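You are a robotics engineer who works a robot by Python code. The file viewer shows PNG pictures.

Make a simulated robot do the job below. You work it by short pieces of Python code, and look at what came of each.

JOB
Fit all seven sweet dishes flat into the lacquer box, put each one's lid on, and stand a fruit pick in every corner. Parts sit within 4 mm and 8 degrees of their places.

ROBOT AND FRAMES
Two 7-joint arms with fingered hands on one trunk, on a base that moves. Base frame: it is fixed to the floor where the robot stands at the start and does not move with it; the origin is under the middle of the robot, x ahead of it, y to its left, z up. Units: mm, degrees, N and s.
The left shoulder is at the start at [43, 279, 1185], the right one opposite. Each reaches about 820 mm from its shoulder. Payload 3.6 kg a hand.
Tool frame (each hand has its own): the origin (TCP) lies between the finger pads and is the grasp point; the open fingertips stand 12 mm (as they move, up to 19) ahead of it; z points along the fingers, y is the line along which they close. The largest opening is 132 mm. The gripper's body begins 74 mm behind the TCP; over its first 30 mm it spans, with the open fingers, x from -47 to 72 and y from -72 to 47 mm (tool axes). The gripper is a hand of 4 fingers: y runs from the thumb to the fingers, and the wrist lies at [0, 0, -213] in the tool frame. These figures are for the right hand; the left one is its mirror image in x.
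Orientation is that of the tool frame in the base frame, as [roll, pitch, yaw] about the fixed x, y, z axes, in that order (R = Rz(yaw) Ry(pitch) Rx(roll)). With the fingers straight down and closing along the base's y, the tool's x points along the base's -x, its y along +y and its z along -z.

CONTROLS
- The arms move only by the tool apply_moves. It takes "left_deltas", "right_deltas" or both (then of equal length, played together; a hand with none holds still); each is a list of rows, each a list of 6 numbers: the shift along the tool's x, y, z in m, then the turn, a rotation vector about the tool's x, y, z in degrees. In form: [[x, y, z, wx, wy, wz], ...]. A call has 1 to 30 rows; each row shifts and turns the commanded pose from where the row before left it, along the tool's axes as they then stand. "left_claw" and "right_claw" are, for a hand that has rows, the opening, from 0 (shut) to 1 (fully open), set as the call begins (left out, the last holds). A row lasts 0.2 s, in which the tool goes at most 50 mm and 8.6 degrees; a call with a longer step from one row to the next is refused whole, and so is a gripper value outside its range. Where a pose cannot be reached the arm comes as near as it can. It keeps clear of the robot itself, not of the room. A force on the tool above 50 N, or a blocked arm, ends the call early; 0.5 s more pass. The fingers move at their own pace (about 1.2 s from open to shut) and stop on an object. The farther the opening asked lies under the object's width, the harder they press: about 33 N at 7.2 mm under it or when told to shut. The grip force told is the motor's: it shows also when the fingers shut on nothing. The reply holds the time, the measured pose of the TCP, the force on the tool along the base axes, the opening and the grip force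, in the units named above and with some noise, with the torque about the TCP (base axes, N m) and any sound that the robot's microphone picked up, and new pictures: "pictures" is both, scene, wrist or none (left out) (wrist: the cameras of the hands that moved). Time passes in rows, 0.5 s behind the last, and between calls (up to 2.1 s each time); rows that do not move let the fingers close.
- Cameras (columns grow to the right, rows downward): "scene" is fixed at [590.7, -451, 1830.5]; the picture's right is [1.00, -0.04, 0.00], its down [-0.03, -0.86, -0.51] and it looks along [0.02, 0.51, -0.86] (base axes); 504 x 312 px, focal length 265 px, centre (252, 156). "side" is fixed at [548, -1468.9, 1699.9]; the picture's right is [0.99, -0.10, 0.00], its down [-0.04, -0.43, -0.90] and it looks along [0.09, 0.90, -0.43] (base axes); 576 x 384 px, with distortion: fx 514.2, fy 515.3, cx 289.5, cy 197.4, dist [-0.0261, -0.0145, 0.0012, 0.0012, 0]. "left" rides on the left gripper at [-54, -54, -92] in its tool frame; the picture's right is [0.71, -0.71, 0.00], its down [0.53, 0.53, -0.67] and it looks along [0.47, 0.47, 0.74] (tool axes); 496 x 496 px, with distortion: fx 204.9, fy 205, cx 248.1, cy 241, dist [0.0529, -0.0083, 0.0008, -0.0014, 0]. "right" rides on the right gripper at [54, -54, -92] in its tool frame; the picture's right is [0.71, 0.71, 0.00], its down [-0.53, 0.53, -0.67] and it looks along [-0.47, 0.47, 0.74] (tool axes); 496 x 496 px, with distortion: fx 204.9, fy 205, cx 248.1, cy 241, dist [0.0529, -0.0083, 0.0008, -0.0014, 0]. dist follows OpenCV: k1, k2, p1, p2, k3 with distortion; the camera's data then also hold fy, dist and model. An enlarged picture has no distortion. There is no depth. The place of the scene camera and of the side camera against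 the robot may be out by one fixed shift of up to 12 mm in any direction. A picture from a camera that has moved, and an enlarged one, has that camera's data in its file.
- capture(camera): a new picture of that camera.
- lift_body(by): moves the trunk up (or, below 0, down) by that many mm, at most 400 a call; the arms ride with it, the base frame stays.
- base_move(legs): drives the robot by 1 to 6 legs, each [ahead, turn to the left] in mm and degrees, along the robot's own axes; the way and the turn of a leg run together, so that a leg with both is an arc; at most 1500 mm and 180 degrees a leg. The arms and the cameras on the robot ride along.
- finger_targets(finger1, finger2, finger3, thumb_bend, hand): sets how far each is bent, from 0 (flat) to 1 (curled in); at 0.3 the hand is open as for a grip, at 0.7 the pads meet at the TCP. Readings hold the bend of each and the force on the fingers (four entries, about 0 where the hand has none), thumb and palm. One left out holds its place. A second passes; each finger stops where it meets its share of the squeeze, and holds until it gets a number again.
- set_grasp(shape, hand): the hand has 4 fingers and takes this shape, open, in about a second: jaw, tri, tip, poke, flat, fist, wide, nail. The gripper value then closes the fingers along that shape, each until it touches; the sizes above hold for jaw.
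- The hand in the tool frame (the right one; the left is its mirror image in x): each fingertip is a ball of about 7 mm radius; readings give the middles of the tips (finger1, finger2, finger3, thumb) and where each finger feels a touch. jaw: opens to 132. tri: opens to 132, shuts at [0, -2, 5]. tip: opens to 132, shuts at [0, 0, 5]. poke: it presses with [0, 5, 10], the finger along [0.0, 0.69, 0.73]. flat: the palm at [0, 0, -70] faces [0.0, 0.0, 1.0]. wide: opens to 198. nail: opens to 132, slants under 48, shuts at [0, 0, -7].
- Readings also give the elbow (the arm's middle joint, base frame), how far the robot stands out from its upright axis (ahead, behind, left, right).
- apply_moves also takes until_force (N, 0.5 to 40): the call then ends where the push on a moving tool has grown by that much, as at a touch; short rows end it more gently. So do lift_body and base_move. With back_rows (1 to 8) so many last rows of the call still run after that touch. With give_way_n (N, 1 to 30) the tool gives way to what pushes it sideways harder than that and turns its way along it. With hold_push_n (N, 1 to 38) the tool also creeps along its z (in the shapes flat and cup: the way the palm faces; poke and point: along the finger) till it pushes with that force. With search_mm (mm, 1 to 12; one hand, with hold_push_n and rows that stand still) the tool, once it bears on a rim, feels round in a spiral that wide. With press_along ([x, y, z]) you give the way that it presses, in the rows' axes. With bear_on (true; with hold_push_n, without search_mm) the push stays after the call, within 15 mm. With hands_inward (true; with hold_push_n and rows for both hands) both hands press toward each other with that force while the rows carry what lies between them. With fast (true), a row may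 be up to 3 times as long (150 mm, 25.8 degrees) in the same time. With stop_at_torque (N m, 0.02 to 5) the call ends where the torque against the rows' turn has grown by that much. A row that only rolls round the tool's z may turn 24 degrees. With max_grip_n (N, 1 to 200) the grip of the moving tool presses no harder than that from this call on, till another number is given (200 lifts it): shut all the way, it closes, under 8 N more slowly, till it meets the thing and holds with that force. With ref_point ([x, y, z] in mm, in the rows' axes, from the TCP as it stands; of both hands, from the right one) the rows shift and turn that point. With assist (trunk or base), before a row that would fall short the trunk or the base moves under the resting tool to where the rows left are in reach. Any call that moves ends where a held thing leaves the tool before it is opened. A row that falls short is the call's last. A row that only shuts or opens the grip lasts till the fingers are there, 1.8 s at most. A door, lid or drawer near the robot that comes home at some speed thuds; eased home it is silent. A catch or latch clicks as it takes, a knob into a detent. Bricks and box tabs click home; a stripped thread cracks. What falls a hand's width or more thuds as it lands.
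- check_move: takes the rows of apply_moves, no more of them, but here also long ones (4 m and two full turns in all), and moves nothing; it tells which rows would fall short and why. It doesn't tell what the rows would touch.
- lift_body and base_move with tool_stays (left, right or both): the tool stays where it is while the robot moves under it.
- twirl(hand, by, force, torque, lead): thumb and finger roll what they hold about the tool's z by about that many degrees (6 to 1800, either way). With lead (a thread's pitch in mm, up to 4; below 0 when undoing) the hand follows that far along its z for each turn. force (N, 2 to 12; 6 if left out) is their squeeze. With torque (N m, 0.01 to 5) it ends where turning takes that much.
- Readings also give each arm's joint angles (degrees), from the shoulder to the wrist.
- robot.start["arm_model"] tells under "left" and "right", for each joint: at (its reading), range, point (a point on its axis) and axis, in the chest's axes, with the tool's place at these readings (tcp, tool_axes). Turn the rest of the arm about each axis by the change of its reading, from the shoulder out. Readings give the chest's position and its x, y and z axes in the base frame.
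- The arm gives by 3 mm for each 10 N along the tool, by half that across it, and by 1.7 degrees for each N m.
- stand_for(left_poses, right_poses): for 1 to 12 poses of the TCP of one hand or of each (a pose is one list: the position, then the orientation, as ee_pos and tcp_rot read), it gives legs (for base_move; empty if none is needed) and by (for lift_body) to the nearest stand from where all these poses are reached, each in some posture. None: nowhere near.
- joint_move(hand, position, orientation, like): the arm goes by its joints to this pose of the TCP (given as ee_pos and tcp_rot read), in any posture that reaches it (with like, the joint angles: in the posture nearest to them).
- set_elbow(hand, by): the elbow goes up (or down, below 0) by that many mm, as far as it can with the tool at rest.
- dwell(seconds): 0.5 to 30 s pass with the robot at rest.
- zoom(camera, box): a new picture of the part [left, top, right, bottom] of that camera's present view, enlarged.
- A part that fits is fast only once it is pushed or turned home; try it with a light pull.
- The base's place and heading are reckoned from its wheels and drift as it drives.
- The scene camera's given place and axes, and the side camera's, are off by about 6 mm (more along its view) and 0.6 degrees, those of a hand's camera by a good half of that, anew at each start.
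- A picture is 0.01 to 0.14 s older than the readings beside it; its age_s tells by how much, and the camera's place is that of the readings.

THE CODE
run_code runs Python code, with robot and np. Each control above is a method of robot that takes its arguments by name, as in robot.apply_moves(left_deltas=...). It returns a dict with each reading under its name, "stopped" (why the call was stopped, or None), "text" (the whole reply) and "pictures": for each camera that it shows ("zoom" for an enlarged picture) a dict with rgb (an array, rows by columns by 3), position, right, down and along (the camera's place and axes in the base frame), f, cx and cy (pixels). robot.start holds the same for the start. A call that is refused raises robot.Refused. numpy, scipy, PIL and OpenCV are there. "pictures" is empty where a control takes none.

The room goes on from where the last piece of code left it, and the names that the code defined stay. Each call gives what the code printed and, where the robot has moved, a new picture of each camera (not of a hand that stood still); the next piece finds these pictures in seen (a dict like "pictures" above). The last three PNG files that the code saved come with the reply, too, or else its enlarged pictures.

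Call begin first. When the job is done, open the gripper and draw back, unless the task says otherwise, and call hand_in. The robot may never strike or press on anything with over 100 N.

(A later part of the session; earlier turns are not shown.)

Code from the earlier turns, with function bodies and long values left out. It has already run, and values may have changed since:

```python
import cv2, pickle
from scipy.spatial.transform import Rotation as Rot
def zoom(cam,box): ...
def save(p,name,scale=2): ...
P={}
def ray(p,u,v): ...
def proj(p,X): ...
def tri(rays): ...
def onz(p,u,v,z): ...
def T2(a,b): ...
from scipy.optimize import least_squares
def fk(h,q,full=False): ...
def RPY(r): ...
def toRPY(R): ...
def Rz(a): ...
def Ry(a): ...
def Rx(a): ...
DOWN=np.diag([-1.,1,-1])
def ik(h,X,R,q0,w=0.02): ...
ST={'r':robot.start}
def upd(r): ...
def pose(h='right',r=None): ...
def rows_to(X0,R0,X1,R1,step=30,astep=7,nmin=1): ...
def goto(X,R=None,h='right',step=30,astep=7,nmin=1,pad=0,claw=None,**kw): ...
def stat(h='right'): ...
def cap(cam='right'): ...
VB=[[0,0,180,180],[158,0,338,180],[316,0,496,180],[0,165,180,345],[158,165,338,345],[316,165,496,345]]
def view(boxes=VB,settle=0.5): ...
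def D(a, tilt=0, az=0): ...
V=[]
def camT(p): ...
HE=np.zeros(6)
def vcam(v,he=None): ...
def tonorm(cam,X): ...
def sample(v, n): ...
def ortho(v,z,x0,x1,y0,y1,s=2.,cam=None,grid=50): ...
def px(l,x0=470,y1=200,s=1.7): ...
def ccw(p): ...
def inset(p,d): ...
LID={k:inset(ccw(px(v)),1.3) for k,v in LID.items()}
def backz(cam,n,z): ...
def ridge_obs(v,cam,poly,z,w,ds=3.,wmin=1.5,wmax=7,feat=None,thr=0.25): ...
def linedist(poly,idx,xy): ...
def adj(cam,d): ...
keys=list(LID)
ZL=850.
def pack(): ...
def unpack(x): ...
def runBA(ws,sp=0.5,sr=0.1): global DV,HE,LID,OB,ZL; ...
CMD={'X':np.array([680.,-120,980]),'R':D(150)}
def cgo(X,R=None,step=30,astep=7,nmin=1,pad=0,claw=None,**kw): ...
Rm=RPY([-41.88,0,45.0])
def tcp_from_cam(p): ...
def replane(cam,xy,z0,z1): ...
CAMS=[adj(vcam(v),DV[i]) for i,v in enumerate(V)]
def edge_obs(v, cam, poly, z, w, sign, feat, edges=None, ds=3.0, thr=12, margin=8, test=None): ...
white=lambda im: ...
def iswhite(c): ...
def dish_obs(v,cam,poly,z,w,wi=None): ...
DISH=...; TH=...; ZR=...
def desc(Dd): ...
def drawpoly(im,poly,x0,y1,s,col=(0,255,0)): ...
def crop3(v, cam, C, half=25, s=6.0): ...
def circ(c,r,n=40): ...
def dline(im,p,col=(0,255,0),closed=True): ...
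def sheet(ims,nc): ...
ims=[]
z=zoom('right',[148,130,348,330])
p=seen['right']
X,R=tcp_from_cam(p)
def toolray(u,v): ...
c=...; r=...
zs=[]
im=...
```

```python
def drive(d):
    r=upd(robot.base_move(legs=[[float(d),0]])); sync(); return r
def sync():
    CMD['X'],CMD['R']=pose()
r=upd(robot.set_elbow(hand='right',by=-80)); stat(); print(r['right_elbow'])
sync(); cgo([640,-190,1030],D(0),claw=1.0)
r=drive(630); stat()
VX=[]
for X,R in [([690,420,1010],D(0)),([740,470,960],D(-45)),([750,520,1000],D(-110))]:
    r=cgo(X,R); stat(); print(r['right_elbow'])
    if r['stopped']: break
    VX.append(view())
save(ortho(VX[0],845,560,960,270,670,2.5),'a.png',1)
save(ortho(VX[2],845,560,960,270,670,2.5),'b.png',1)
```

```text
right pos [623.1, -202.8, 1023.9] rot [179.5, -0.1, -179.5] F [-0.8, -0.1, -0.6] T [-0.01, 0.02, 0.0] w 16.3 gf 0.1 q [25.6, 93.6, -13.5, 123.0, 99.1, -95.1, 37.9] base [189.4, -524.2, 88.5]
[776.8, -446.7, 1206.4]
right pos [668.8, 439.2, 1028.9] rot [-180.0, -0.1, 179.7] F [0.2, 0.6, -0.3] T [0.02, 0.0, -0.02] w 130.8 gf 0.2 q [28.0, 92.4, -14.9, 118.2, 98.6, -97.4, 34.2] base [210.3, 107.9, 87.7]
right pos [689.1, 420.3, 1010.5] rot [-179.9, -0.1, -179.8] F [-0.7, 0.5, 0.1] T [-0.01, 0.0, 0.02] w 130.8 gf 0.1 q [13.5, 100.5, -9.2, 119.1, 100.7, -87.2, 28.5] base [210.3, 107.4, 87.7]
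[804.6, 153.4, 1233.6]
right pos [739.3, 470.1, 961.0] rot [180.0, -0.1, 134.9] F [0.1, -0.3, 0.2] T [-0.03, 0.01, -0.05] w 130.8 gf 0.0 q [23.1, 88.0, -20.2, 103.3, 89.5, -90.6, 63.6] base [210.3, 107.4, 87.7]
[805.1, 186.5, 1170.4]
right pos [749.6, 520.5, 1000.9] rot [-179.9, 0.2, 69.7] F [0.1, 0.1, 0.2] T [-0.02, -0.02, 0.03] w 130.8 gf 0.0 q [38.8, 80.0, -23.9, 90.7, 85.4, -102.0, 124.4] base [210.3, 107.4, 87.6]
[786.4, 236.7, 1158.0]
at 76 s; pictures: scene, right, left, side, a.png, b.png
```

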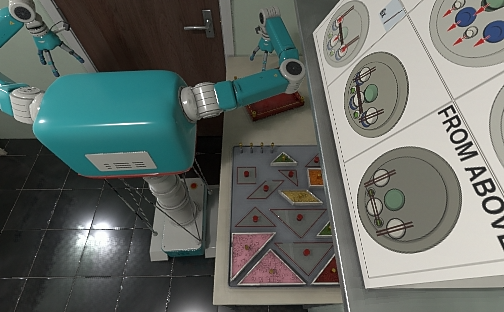

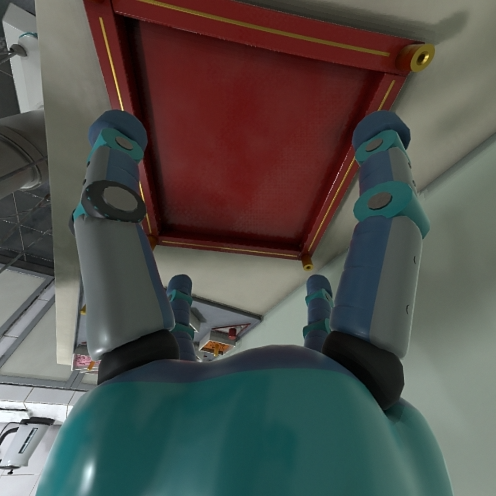

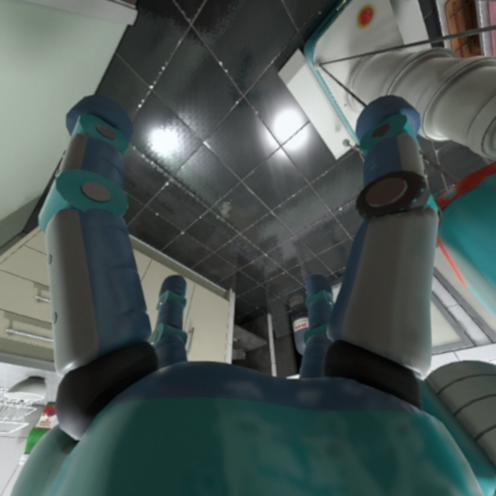

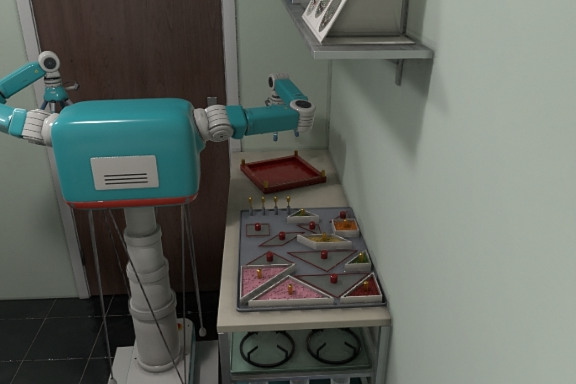

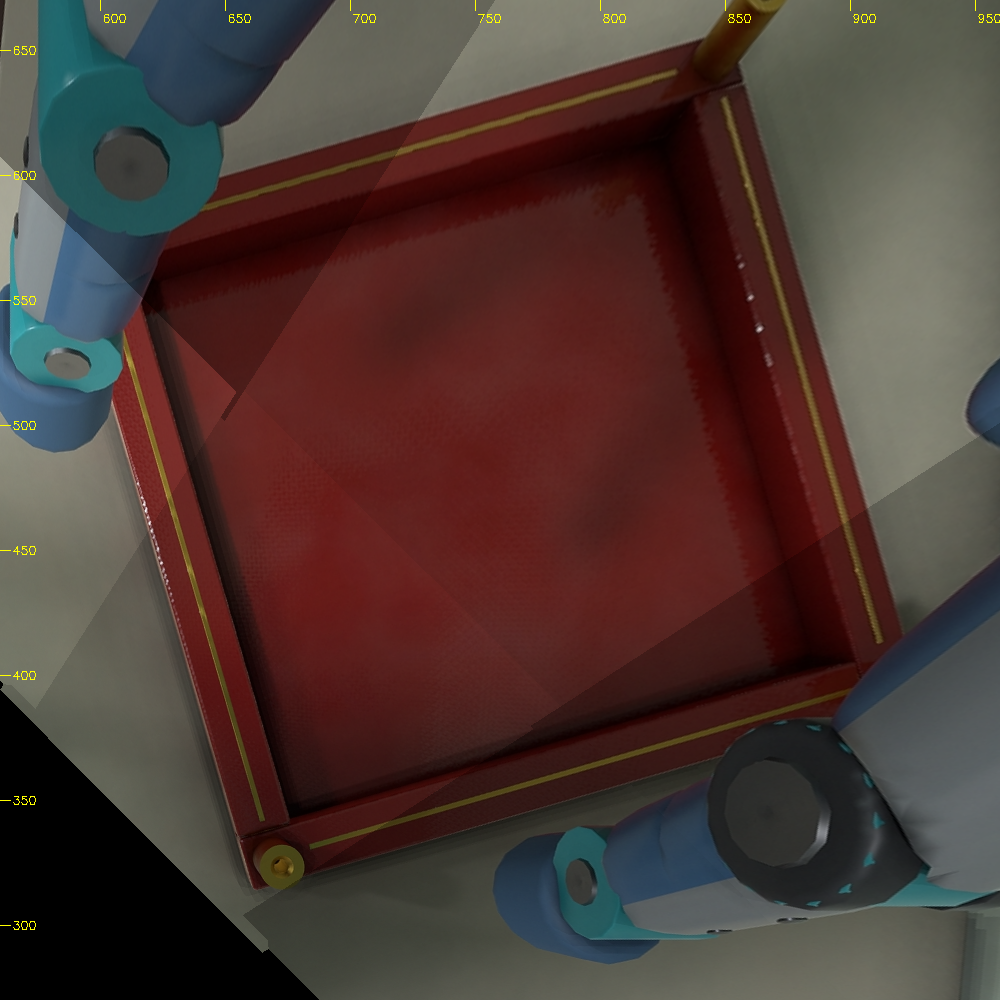

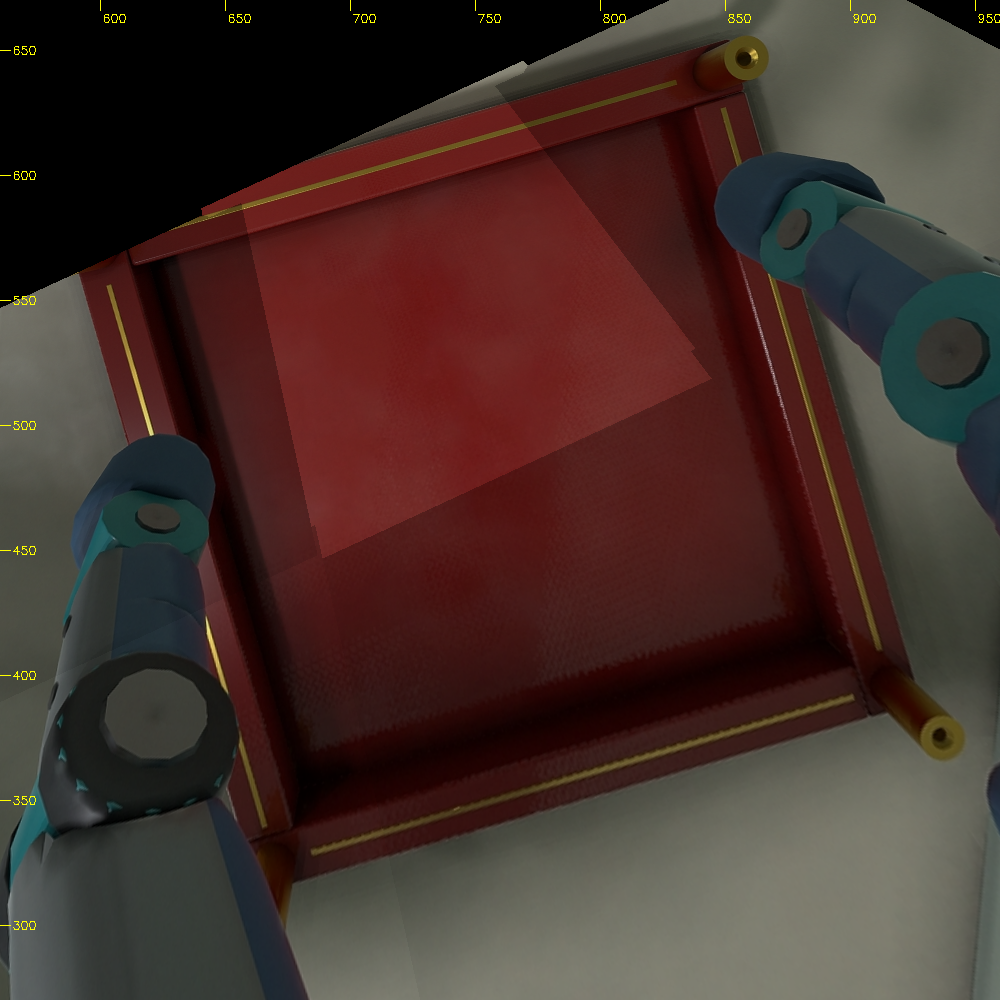

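```python
for X,R in [([790,450,1040],D(55)),([770,470,1000],D(140)),([680,470,1090],D(-30))]:
    r=cgo(X,R); stat(); print(r['right_elbow'])
    if r['stopped']: break
    VX.append(view())
gold=lambda im:(im[...,1]-im[...,2])/(im.mean(-1)+25)*1.5
def sq(c,ang,a,b=None):
    b=a if b is None else b
    return np.array([[-a,-b],[a,-b],[a,b],[-a,b]])/2@Rz(ang)[:2,:2].T+np.array(c[:2])
bx=np.array([759.,480,15.4,253,253,847]); DX=np.zeros((len(VX),6))
for w in (6,3,1.5,1):
    OG=[ridge_obs(v,adj(vcam(v),DX[i]),sq(bx[:2],bx[2],bx[3],bx[4]),bx[5],w,wmin=1,wmax=3.5,feat=gold,thr=0.4) for i,v in enumerate(VX)]
    def res(x,split=False):
        b=x[:6];dv=x[6:].reshape(-1,6);po=sq(b[:2],b[2],b[3],b[4])
        out=np.concatenate([linedist(po,o[:,0].astype(int),backz(adj(vcam(v),dv[i]),o[:,1:3],b[5])) for i,(v,o) in enumerate(zip(VX,OG))])
        if split: return out
        return np.r_[out/np.sqrt(1+np.abs(out)/0.2)*1.5,(dv/np.array([.6]*3+[.07]*3)).ravel()]
    s=least_squares(res,np.r_[bx,DX.ravel()]); bx=s.x[:6];DX=s.x[6:].reshape(-1,6); print(w,[len(o) for o in OG],np.median(np.abs(res(s.x,True))),bx)
print(DX, np.median(np.concatenate(OG)[:,3]))
CX=[adj(vcam(v),DX[i]) for i,v in enumerate(VX)]
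# averaged cross profiles of the rim, per view and edge
import matplotlib; 
```

```text
right pos [791.4, 449.3, 1041.9] rot [-179.7, -0.1, -125.1] F [-0.3, 0.1, -0.9] T [0.02, 0.02, 0.02] w 130.8 gf 0.1 q [20.8, 98.5, -12.2, 96.5, 99.5, -95.7, -46.5] base [210.3, 107.4, 87.6]
[800.5, 161.6, 1225.4]
right pos [769.0, 469.3, 1001.2] rot [179.9, 0.0, -39.7] F [1.1, 0.6, -0.2] T [-0.01, 0.02, 0.01] w 130.8 gf 0.0 q [23.6, 89.6, -14.3, 97.9, 91.9, -96.8, -127.6] base [210.3, 107.4, 87.6]
[801.1, 184.5, 1180.7]
right pos [678.8, 470.3, 1091.5] rot [-179.9, 0.1, 150.1] F [-0.3, 0.0, 0.5] T [0.0, -0.04, -0.01] w 130.8 gf 0.0 q [49.6, 91.4, -27.5, 107.8, 102.2, -105.4, 60.3] base [210.3, 107.4, 87.6]
[793.2, 217.3, 1224.6]
6 [144, 106, 161, 202, 134, 140] 0.02948762544584227 [756.44 484.47  16.09 254.73 254.62 846.37]
3 [151, 106, 161, 203, 145, 169] 0.027815052988149347 [756.41 484.48  16.09 254.74 254.66 846.43]
1.5 [152, 105, 164, 202, 147, 168] 0.02730019822556784 [756.41 484.48  16.09 254.75 254.66 846.44]
1 [152, 108, 164, 202, 145, 168] 0.02715572839437641 [756.41 484.48  16.09 254.73 254.68 846.44]
[[ 0.41 -0.41 -0.52 -0.05 -0.02 -0.  ]
 [ 0.76  0.24  0.13  0.02 -0.05  0.01]
 [-0.6   0.66  0.61  0.02  0.03  0.01]
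 [-0.21  0.04  0.41  0.02  0.03  0.01]
 [-0.25  0.41 -0.24  0.03  0.02 -0.05]
 [-0.1  -0.94 -0.38 -0.09  0.02 -0.03]] 2.6908439315855524
Traceback (most recent call last):
  File "code20", line 21, in <module>
    import matplotlib;
    ^^^^^^^^^^^^^^^^^
ModuleNotFoundError: No module named 'matplotlib'
at 91 s; pictures: scene, right, side, 199_zoom.png, 200_zoom.png, 201_zoom.png
```

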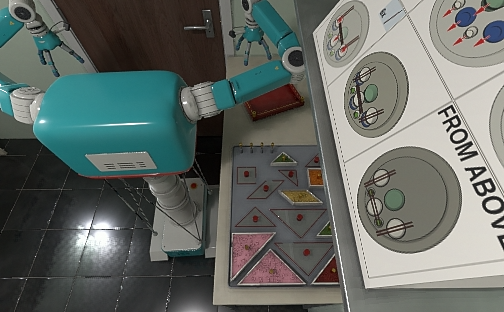

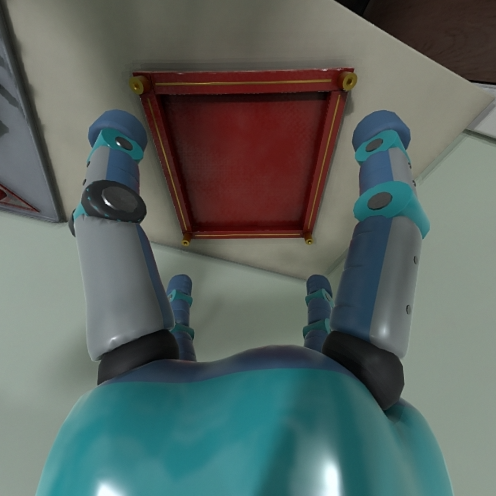

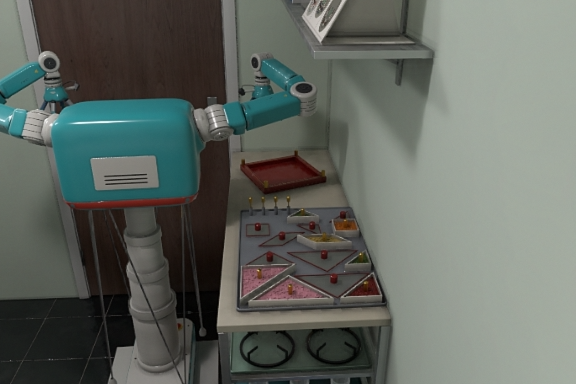

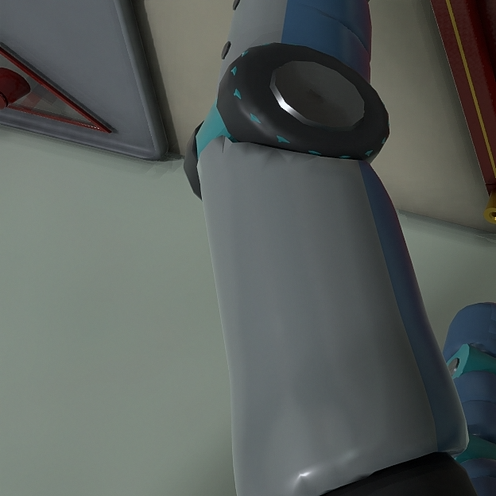

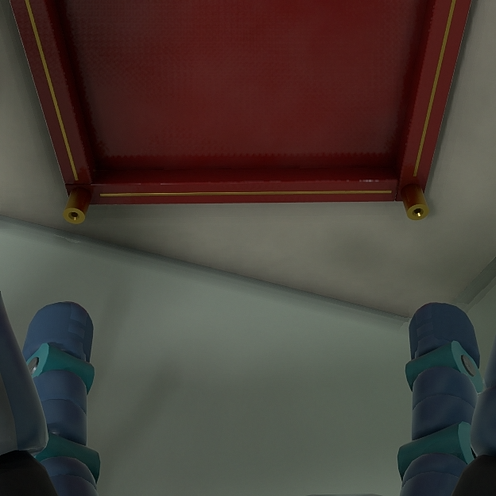

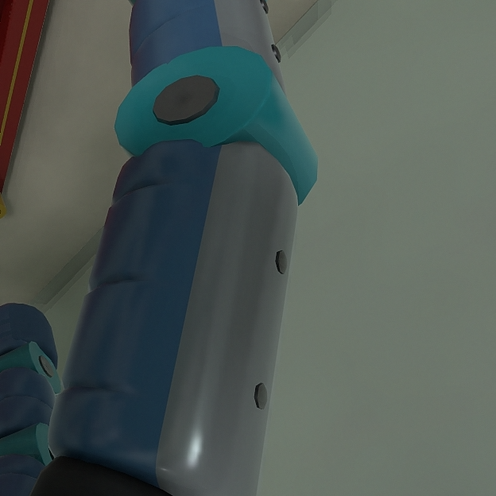

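```python
GB=254.7; ZB=bx[5]
po=sq(bx[:2],bx[2],GB); ims=[]
for i,v in enumerate(VX):
    for e in range(4):
        a=po[e];b=po[(e+1)%4];ee=(b-a)/GB;nn=np.array([ee[1],-ee[0]])
        oo=OG[i][OG[i][:,0]==e]
        if len(oo)<30: continue
        s=np.sort((backz(CX[i],oo[:,1:3],ZB)[:,:2]-a)@ee); s=s[3:-3]
        t=np.arange(-40,20,1/16.)
        G=a+s[:,None,None]*ee+t[None,:,None]*nn; G=np.concatenate([G,np.full(G.shape[:2]+(1,),ZB)],-1)
        im,ok=sample(v,tonorm(CX[i],G)); m=np.median(im,0)
        st=np.ascontiguousarray(np.clip(np.tile(m[None],(44,1,1))*2,0,255).astype(np.uint8))
        for tt in range(-40,20,2): cv2.line(st,((tt+40)*16,0),((tt+40)*16,8 if tt%10==0 else 3),(0,255,255),1)
        cs=(CX[i][0][:2]-a)@nn; cv2.putText(st,'%d e%d side %.0f h %.0f'%(i,e,cs,CX[i][0][2]-ZB),(5,38),0,0.45,(255,255,255),1)
        ims.append(st)
save(np.vstack(ims),'a.png',1)
ims=[]
for j in range(4):
    n=0
    for i in np.argsort([np.linalg.norm(c[0]-[*po[j],870]) for c in CX]):
        im,pr=crop3(VX[i],CX[i],[*po[j],862],25,5.5)
        if im[137,137].astype(int)@[1,0,-1]<20: continue
        dline(im,pr(circ([*po[j],876],7)));dline(im,pr(circ([*po[j],ZB],7)),(0,255,255)); ims.append(im);n+=1
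        if n==3: break
save(sheet(ims,4),'b.png',1)
```

```text
at 91 s; pictures: a.png, b.png
```

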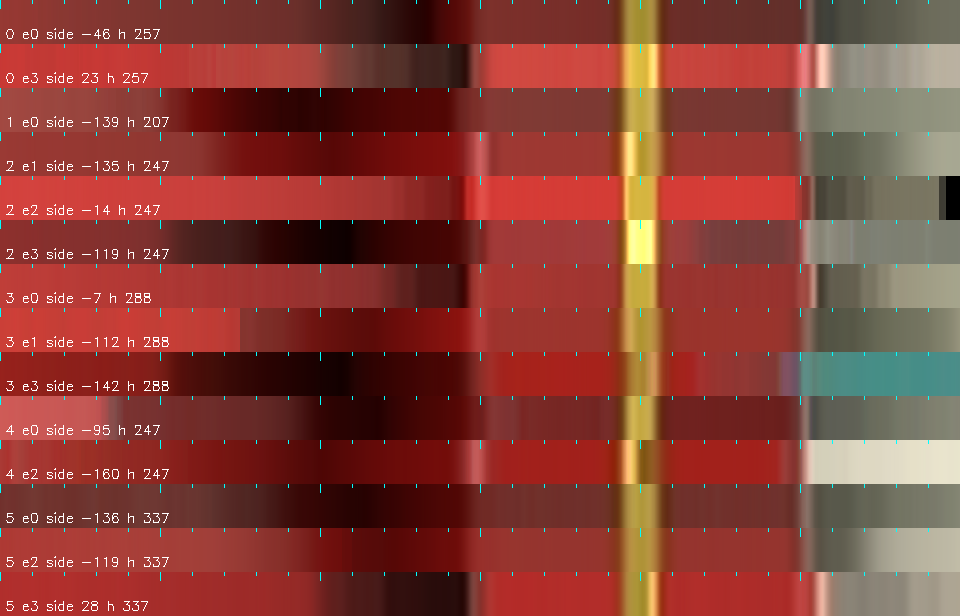

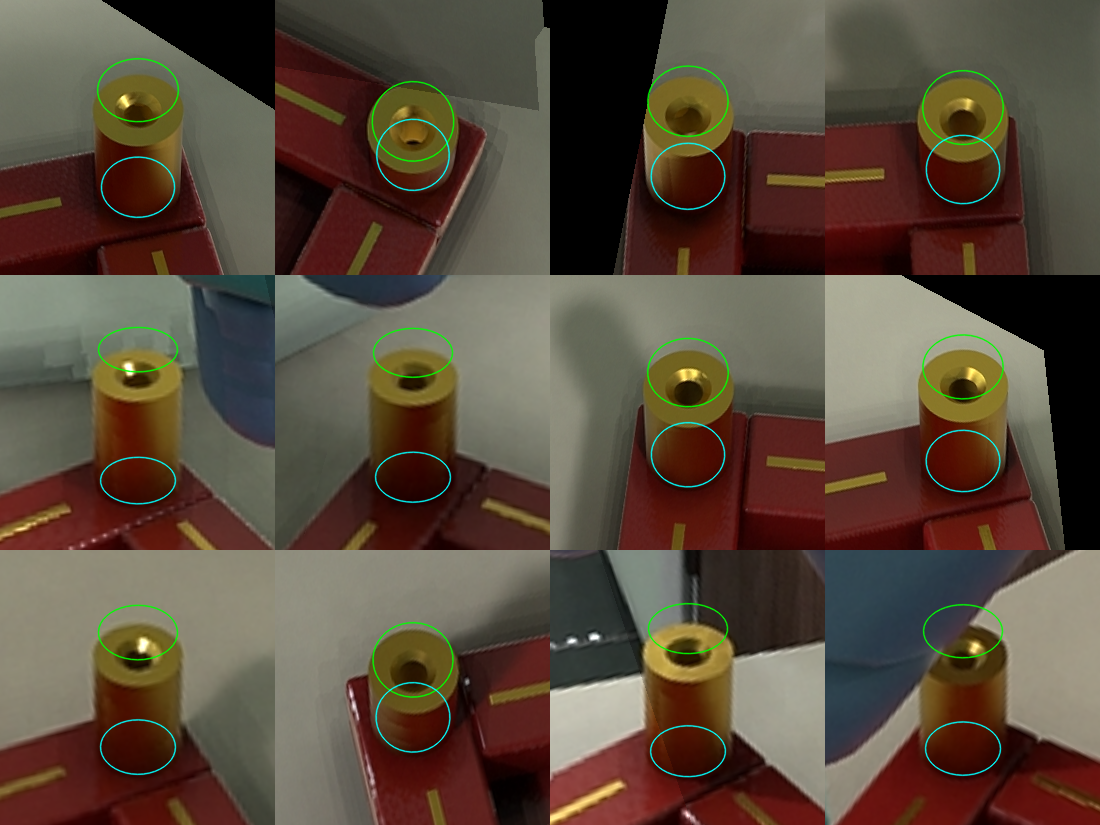

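```python
def H(X,R):
    T=np.eye(4);T[:3,:3]=R;T[:3,3]=X;return T
inv=np.linalg.inv
def ap(T,p): return np.asarray(p,float)@T[:3,:3].T+T[:3,3]
def tocam(T): return T[:3,3].copy(),T[:3,:3].copy()
def dH(d): return H(d[:3],Rot.from_rotvec(d[3:],degrees=True).as_matrix())
def vec(T): return np.r_[T[:3,3],Rot.from_matrix(T[:3,:3]).as_rotvec(degrees=True)]
def diff(Ta,Tb): # world-axes difference a-b
    return np.r_[Ta[:3,3]-Tb[:3,3],Rot.from_matrix(Ta[:3,:3]@Tb[:3,:3].T).as_rotvec(degrees=True)]
MOUNT=H([54,-54,-92],Rm)@dH(HE)
BOXC=bx[:2].copy();BOXA=bx[2]
GOLD=sq(BOXC,BOXA,GB)
OFF={'box':np.eye(4),'tray':np.eye(4)}
ONL=set(keys);OND=set(keys)
ZONE=['box']
def zone_obs(v,cam,zone,w):
    O=[]
    if zone=='box':
        O.append((GOLD,ZB,0.,ridge_obs(v,cam,GOLD,ZB,w,wmin=1,wmax=3.5,feat=gold,thr=0.4)))
    else:
        for k in ONL: O.append((LID[k],ZL,0.,ridge_obs(v,cam,LID[k],ZL,w,ds=4)))
        if w<4:
          for k in OND:
            oo,oi=dish_obs(v,cam,DISH[k],ZR,w); O+= [(DISH[k],ZR,0.,oo),(DISH[k],ZR,TH,oi)]
    return [o for o in O if len(o[3])]
def locate(v,zone=None,ws=(4,2,1),verbose=True):
    zone=zone or ZONE[0]
    Tg=H(*vcam(v)); cam0=tocam(OFF[zone]@Tg); d=np.zeros(6)
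    for w in ws:
        O=zone_obs(v,adj(cam0,d),zone,w)
        def res(d,split=False):
            c=adj(cam0,d)
            e=np.concatenate([linedist(p,o[:,0].astype(int),backz(c,o[:,1:3],z))+off for p,z,off,o in O])
            if split: return e
            fs=max(0.15,w/5)
            return np.r_[np.sign(e)*fs*np.sqrt(np.log1p((e/fs)**2))/0.3,d/np.array([10,10,0.8,0.08,0.08,1.5])]
        d=least_squares(res,d).x
    e=res(d,True); Tc=H(*adj(cam0,d))
    A=Tc@inv(Tg); yaw=np.degrees(np.arctan2(A[1,0],A[0,0])); t=Tc[:3,3]-Rz(yaw)@Tg[:3,3]; t[2]=0
    OFF[zone]=H(t,Rz(yaw))
    v['Tc']=Tc; v['T']=Tc@inv(MOUNT); v['n']=len(e); v['mad']=float(np.median(np.abs(e)))
    cnt=np.bincount(O[0][3][:,0].astype(int),minlength=4) if zone=='box' else len(e)
    if verbose: print(' loc',zone,'n',cnt,'mad %.3f'%v['mad'],'d',d,'TCP',v['T'][:3,3],'rot',toRPY(v['T'][:3,:3]@DOWN.T))
    NOW['T']=v['T'].copy()
    return v['T']
NOW={}
def mv(Tg,step=30,astep=7,nmin=1,pad=0,claw=None,**kw):
    T0=NOW['T']; rows=rows_to(T0[:3,3],T0[:3,:3],Tg[:3,3],Tg[:3,:3],step,astep,nmin)+[[0.]*6]*pad
    Xa,Ra=pose()
    while rows:
        a={'right_deltas':rows[:30]};rows=rows[30:]
        if claw is not None: a['right_claw']=float(claw)
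        r=upd(robot.apply_moves(**a,**kw))
        if r.get('stopped'): break
    NOW['T']=Tg.copy()
    if r.get('stopped'): NOW['T']=T0@inv(H(Xa,Ra))@H(*pose())
    return r
def nowread(): 
    NOW['T']=OFF[ZONE[0]]@H(*pose()); return NOW['T']
def shift(d,**kw):
    T=NOW['T'].copy();T[:3,3]+=np.array(d[:3],float)
    if len(d)>3: T[:3,:3]=Rot.from_rotvec(np.array(d[3:],float),degrees=True).as_matrix()@T[:3,:3]
    return mv(T,**kw)
nowread(); mv(H([730,470,960],D(-30)),claw=0.15)
VS=VB[:3]+[VB[4]]
v=view(); Tp=locate(v)
for d in [(0.4,0,0,0,0,0),(0.4,0,0,0,0,0),(-0.4,0,0,0,0,0),(0,0.4,0,0,0,0),(0,-0.4,0,0,0,0),(0,0,0,0,0,0),(0,0,0,0,0,.2),(0,0,0,0,0,-.2),(0,0,-10,0,0,0),(0,0,-10,0,0,0),(0,0,20,0,0,0),(2,2,0,0,0,0)]:
    shift(d,step=5); v=view(); T=locate(v,verbose=False); print(d,diff(T,Tp),v['n'],round(v['mad'],3),v['X']-T[:3,3]); Tp=T
save(seen['right'],'a.png',0.2)
```

```text
loc box n [41  1 55 35] mad 0.016 d [ 0.28 -1.3   0.54 -0.    0.04  0.04] TCP [731.23 468.93 956.73] rot [  0.2    0.1  -30.23]
(0.4, 0, 0, 0, 0, 0) [0.18 0.72 1.33 0.01 0.03 0.01] 130 0.014 [-1.02 -0.05 -0.36]
(0.4, 0, 0, 0, 0, 0) [-0.03 -0.36  0.23 -0.01 -0.01 -0.  ] 132 0.012 [-0.99  0.01 -0.29]
(-0.4, 0, 0, 0, 0, 0) [ 0.08 -0.77  1.28  0.13  0.04  0.  ] 142 0.016 [-0.77  0.58  0.53]
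(0, 0.4, 0, 0, 0, 0) [-0.12  1.63 -0.5  -0.09 -0.05 -0.01] 112 0.014 [-0.95  0.05  1.34]
(0, -0.4, 0, 0, 0, 0) [ 0.01 -0.06 -0.08 -0.01 -0.    0.  ] 119 0.018 [-0.96  0.02  1.42]
(0, 0, 0, 0, 0, 0) [ 0.06 -0.01  0.04  0.01  0.01 -0.  ] 130 0.014 [-0.92  0.12  1.38]
(0, 0, 0, 0, 0, 0.2) [ 0.94 -0.53  0.22 -0.03 -0.    0.5 ] 119 0.017 [-0.77  0.35  0.06]
(0, 0, 0, 0, 0, -0.2) [-0.36  0.3   0.38  0.04  0.02 -0.5 ] 118 0.015 [-0.81  0.55  0.09]
(0, 0, -10, 0, 0, 0) [ -0.79   0.17 -10.09  -0.08  -0.02   0.  ] 109 0.015 [-1.62 -0.03 -0.22]
(0, 0, -10, 0, 0, 0) [ 0.53 -0.41 -9.68 -0.01  0.02  0.01] 108 0.013 [-1.85  0.08  0.06]
(0, 0, 20, 0, 0, 0) [-0.4   0.64 19.36  0.04 -0.01 -0.01] 131 0.018 [-0.94 -0.66  0.  ]
(2, 2, 0, 0, 0, 0) [ 2.61  1.78  0.2  -0.04 -0.    0.  ] 108 0.014 [-0.56 -0.04 -0.9 ]
at 106 s; pictures: scene, right, side, a.png
```

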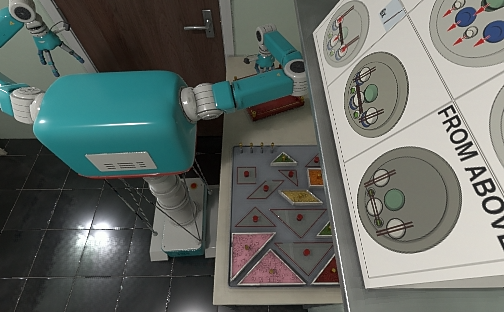

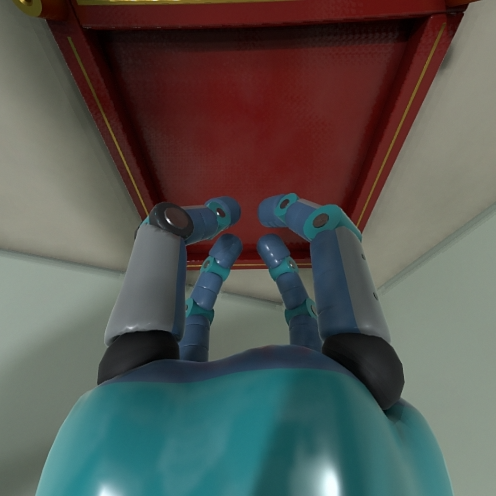

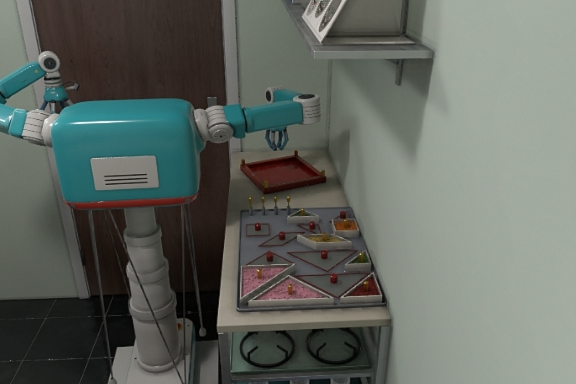

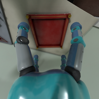

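```python
mv(H([715,470,1030],D(-29)))
v=view(); T0=locate(v); q0=v['q']; X0=v['X']; ch0=np.array(ST['r']['chest position'])
tot=np.zeros(6)
for d in [(0,0,0,0,0,.15)]*5+[(0,0,0,0,0,-.15)]*5+[(0.4,0,0,0,0,0)]*5+[(-0.4,0,0,0,0,0)]*5:
    shift(d,step=5); tot+=d; v=view(boxes=[VB[0],VB[1],VB[2],VB[4]],settle=0); T=locate(v,verbose=False,ws=(2,1)); print(tot[[0,5]],diff(T,T0),v['n'],'read',v['X']-X0,'q',v['q']-q0,'ch',np.array(ST['r']['chest position'])-ch0)
save(seen['right'],'a.png',0.2)
```

```text
loc box n [53  1 53 76] mad 0.017 d [ 0.85 -0.48 -0.26 -0.01  0.01  0.  ] TCP [ 714.74  468.93 1030.  ] rot [  0.17   0.11 -28.87]
[0.   0.15] [-0.04  1.4   0.35 -0.15 -0.01 -0.01] 175 read [-0.2  1.8  0.1] q [ 0.1 -0.2  0.  -0.2 -0.1 -0.2  0. ] ch [0.  0.1 0. ]
[0.  0.3] [-0.04  0.23 -0.53  0.01 -0.    0.52] 173 read [ 0.9  0.8 -0.9] q [ 0.  -0.2  0.  -0.1 -0.1 -0.1 -0.5] ch [0. 0. 0.]
[0.   0.45] [-0.22  1.16  0.48 -0.03 -0.03  0.5 ] 177 read [-0.6  1.4 -0.9] q [ 0.2 -0.3  0.  -0.3 -0.2 -0.3 -0.5] ch [0.  0.1 0. ]
[0.  0.6] [-0.08  1.08  0.36 -0.03 -0.02  0.48] 177 read [-0.5  1.4 -1. ] q [ 0.3 -0.3  0.  -0.3 -0.2 -0.3 -0.5] ch [0. 0. 0.]
[0.   0.75] [-0.17  1.14  0.29 -0.04 -0.02  0.49] 174 read [-0.6  1.4 -1.1] q [ 0.2 -0.4  0.  -0.3 -0.2 -0.3 -0.5] ch [0.  0.1 0. ]
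[0.  0.6] [-0.23  1.1   0.27 -0.05 -0.01  0.5 ] 174 read [-0.7  1.3 -1.1] q [ 0.2 -0.3  0.  -0.2 -0.2 -0.3 -0.5] ch [0.  0.1 0. ]
[0.   0.45] [-0.32  0.85  0.48 -0.04 -0.01  0.5 ] 175 read [-0.8  1.1 -0.9] q [ 0.2 -0.3  0.  -0.2 -0.1 -0.3 -0.5] ch [0.  0.1 0. ]
[0.  0.3] [-0.26  0.8   0.48 -0.05 -0.02  0.49] 175 read [-0.7  1.1 -0.9] q [ 0.2 -0.3  0.  -0.2 -0.1 -0.3 -0.5] ch [0. 0. 0.]
[0.   0.15] [-0.21  0.79  0.5  -0.04 -0.02  0.49] 175 read [-0.7  1.1 -0.9] q [ 0.2 -0.3  0.  -0.2 -0.1 -0.3 -0.5] ch [0.  0.1 0. ]
[ 0. -0.] [-1.19  0.61  0.84 -0.07 -0.05 -0.05] 172 read [-0.5  1.   0. ] q [ 0.3 -0.3  0.   0.  -0.1 -0.4  0.3] ch [0.  0.1 0. ]
[ 0.4 -0. ] [-0.18  1.01  1.09 -0.04 -0.02 -0.01] 175 read [ 0.7  2.2 -0.1] q [ 0.4 -0.4  0.  -0.3 -0.1 -0.5  0. ] ch [0.  0.1 0. ]
[ 0.8 -0. ] [ 0.72  0.93  1.31 -0.09  0.    0.02] 176 read [2.5 1.5 2. ] q [ 0.3 -0.2  0.  -0.4 -0.1 -0.4 -0.2] ch [0.  0.1 0. ]
[ 1.2 -0. ] [ 1.74  0.16  0.49 -0.02  0.   -0.  ] 174 read [2.1 1.7 1.3] q [ 0.  -0.1  0.  -0.4  0.  -0.2 -0.4] ch [0. 0. 0.]
[ 1.6 -0. ] [ 1.77  0.24  0.51 -0.03  0.01 -0.02] 175 read [2.1 1.8 1.3] q [ 0.  -0.1  0.  -0.4  0.  -0.2 -0.4] ch [0.  0.1 0. ]
[ 2. -0.] [ 2.63  1.46  0.79 -0.15 -0.02  0.01] 175 read [3.4 1.5 0.1] q [ 0.1 -0.2  0.  -0.7 -0.1 -0.3 -0.6] ch [0.  0.1 0. ]
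[ 1.6 -0. ] [ 1.58  1.84  1.17 -0.07 -0.07 -0.  ] 175 read [ 2.6  1.4 -0.1] q [ 0.4 -0.4  0.  -0.7 -0.2 -0.6 -0.4] ch [0.  0.1 0. ]
[ 1.2 -0. ] [ 1.68  1.33  0.39 -0.   -0.03 -0.01] 176 read [ 3.2  2.8 -0.6] q [ 0.2 -0.4 -0.1 -0.6 -0.2 -0.4 -0.4] ch [0.  0.1 0. ]
[ 0.8 -0. ] [ 1.53  1.12  0.54 -0.   -0.03 -0.01] 174 read [ 3.1  2.6 -0.4] q [ 0.2 -0.3  0.  -0.6 -0.2 -0.4 -0.3] ch [0.  0.1 0. ]
[ 0.4 -0. ] [ 0.46  0.24  0.75 -0.08 -0.05 -0.02] 174 read [ 2.3 -0.2 -0.4] q [ 0.1 -0.1  0.1 -0.2  0.  -0.3 -0.1] ch [0. 0. 0.]
[ 0. -0.] [ 0.43  0.89  0.02 -0.11 -0.02 -0.02] 175 read [0.9 1.  0.1] q [ 0.1 -0.3  0.  -0.3 -0.2 -0.3 -0.1] ch [0.  0.1 0. ]
at 116 s; pictures: scene, right, side, a.png
```

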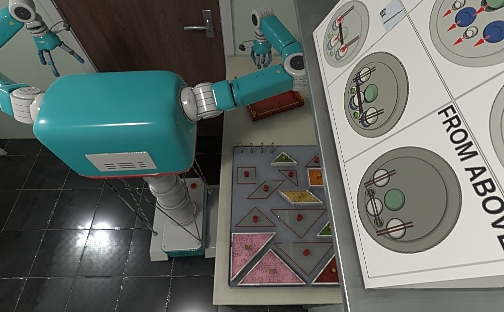

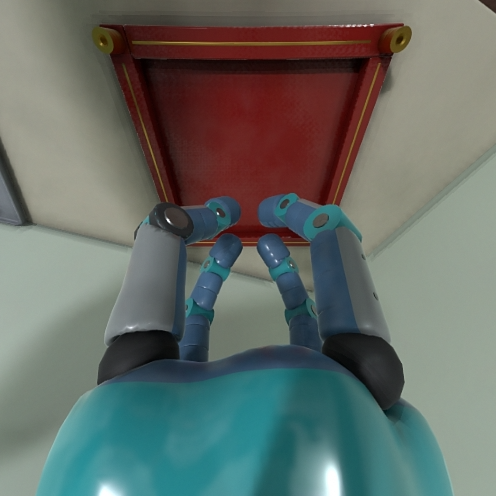

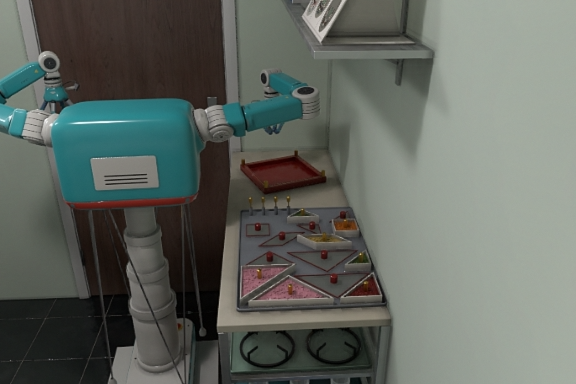

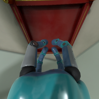

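```python
_m=np.zeros((496,496),np.uint8)
for pl in ([(96,390),(104,330),(128,262),(136,232),(156,202),(205,203),(228,194),(246,203),(246,245),(234,277),(220,305),(214,365)],
           [(252,203),(268,193),(300,198),(337,203),(362,232),(370,265),(394,335),(406,390),(288,365),(281,305),(266,277),(252,245)],
           [(0,496),(60,400),(100,380),(290,340),(410,390),(460,496)]):
    cv2.fillPoly(_m,[np.array(pl,np.int32)],1)
HMASK=cv2.dilate(_m,np.ones((5,5),np.uint8))
_sample0=sample
def sample(v,n):
    im,ok=_sample0(v,n)
    if v['w']<32 and not v.get('nomask'):
        r2=(n**2).sum(-1);k=1+0.0529*r2-0.0083*r2*r2
        u=np.clip(248.1+204.9*n[...,0]*k,0,495).astype(int);w=np.clip(241+205*n[...,1]*k,0,495).astype(int)
        ok=ok&(HMASK[w,u]==0)
    return im,ok
r2_=np.sqrt(2)
def tri_model(leg): # apex along +x, centroid at origin
    h=leg/r2_; return np.array([[2*h/3,0],[-h/3,h],[-h/3,-h]])
TS=232.3;hh=TS/2
def nominal(k):
    if k[0]=='L': return tri_model(TS/r2_)
    if k[0]=='M': return tri_model(hh)
    if k[0]=='S': return tri_model(hh/r2_)
    if k[0]=='Q': return sq([0,0],0,hh/r2_)
    return np.array([[-hh/4,-hh/4],[3*hh/4,-hh/4],[hh/4,hh/4],[-3*hh/4,hh/4]])
def dmodel(k): p=inset(nominal(k),0.61); return p-p.mean(0)
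def lmodel(k): p=inset(nominal(k),2.2); return p-p.mean(0)
def place2(m,ps): return m@Rz(ps[2])[:2,:2].T+np.array(ps[:2])
def fitpose(m,poly):
    best=None
    for s in range(len(m)):
        q=np.roll(poly,s,0);c=q.mean(0);a=np.degrees(np.arctan2(np.sum(m[:,0]*(q-c)[:,1]-m[:,1]*(q-c)[:,0]),np.sum(m*(q-c))))
        e=np.abs(place2(m,[*c,a])-q).max()
        if best is None or e<best[0]-0.3: best=(e,np.array([*c,a]))
    return best
DP={};LP={}
for k in keys:
    e,DP[k]=fitpose(dmodel(k),DISH[k]); e2,LP[k]=fitpose(lmodel(k),LID[k]); print(k,DP[k],round(e,2),LP[k],round(e2,2))
def basepose(zone=None):
    b=ST['r']['robot x, y, heading']; T=OFF[zone or ZONE[0]]@H([b[0],b[1],0],Rz(b[2]))
    x,y,h=T[0,3],T[1,3],np.degrees(np.arctan2(T[1,0],T[0,0]))
    return np.array([x,y,h]),(493+0.0857*y-x)*0.9963-222,h-85.1
nowread(); mv(H([660,450,1000],D(-45)),claw=0.2)
r=drive(-690); ZONE[0]='tray'; nowread(); stat()
v=view(); locate(v,ws=(8,4,2,1)); print(vec(OFF['tray']),basepose())
mv(H([*DP['L1'][:2],930],D(-45))); v=view(); locate(v); stat()
im=ortho(v,ZR,480,780,-420,-120,3,tocam(v['Tc'])); 
for k in keys: drawpoly(im,DISH[k],480,-120,3)
save(im,'a.png',1)
```

```text
P [804.91 -94.05 175.11] 0.08 [ 674.86  -43.67 -139.88] 0.13
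M [ 861.33 -373.49  -49.91] 0.12 [ 619.81 -164.61   85.12] 0.11
L2 [ 653.87 -356.15   85.12] 0.09 [ 787.67 -176.2   -94.9 ] 0.09
L1 [ 577.73 -270.26  130.11] 0.07 [ 788.24 -304.25  -94.91] 0.14
S1 [765.23  79.87  85.13] 0.03 [786.31  10.52  40.14] 0.07
S2 [ 888.54 -230.02  -49.93] 0.05 [908.36  67.65 -49.83] 0.15
Q [894.49 -17.52  -4.99] 0.06 [601.75  28.45  -4.77] 0.2
right pos [635.7, -263.5, 1000.9] rot [179.9, 0.2, 133.7] F [-0.2, -0.4, 0.7] T [-0.01, -0.03, -0.01] w 26.3 gf 0.0 q [36.2, 92.6, -29.3, 118.5, 96.2, -91.3, 80.2] base [176.6, -595.8, 86.8]
 loc tray n 643 mad 0.042 d [-7.63  8.32  0.22 -0.03 -0.04  0.58] TCP [ 628.66 -254.16  999.99] rot [  0.11  -0.27 -45.69]
[-10.27   2.63   0.     0.     0.     0.58] (array([ 172.49, -590.84,   87.38]), np.float64(46.87704364055969), np.float64(2.2840140236714035))
 loc tray n 494 mad 0.054 d [ 1.42 -1.55 -0.97 -0.02  0.    0.09] TCP [ 577.23 -271.6   929.47] rot [ -0.16   0.01 -44.99]
right pos [583.2, -279.7, 929.4] rot [-179.8, -0.1, 134.4] F [0.4, 0.9, 0.1] T [-0.02, 0.02, -0.02] w 26.5 gf 0.0 q [32.6, 84.6, -35.0, 126.7, 85.2, -87.2, 91.0] base [179.6, -597.8, 86.4]
at 124 s; pictures: scene, right, left, side, a.png
```

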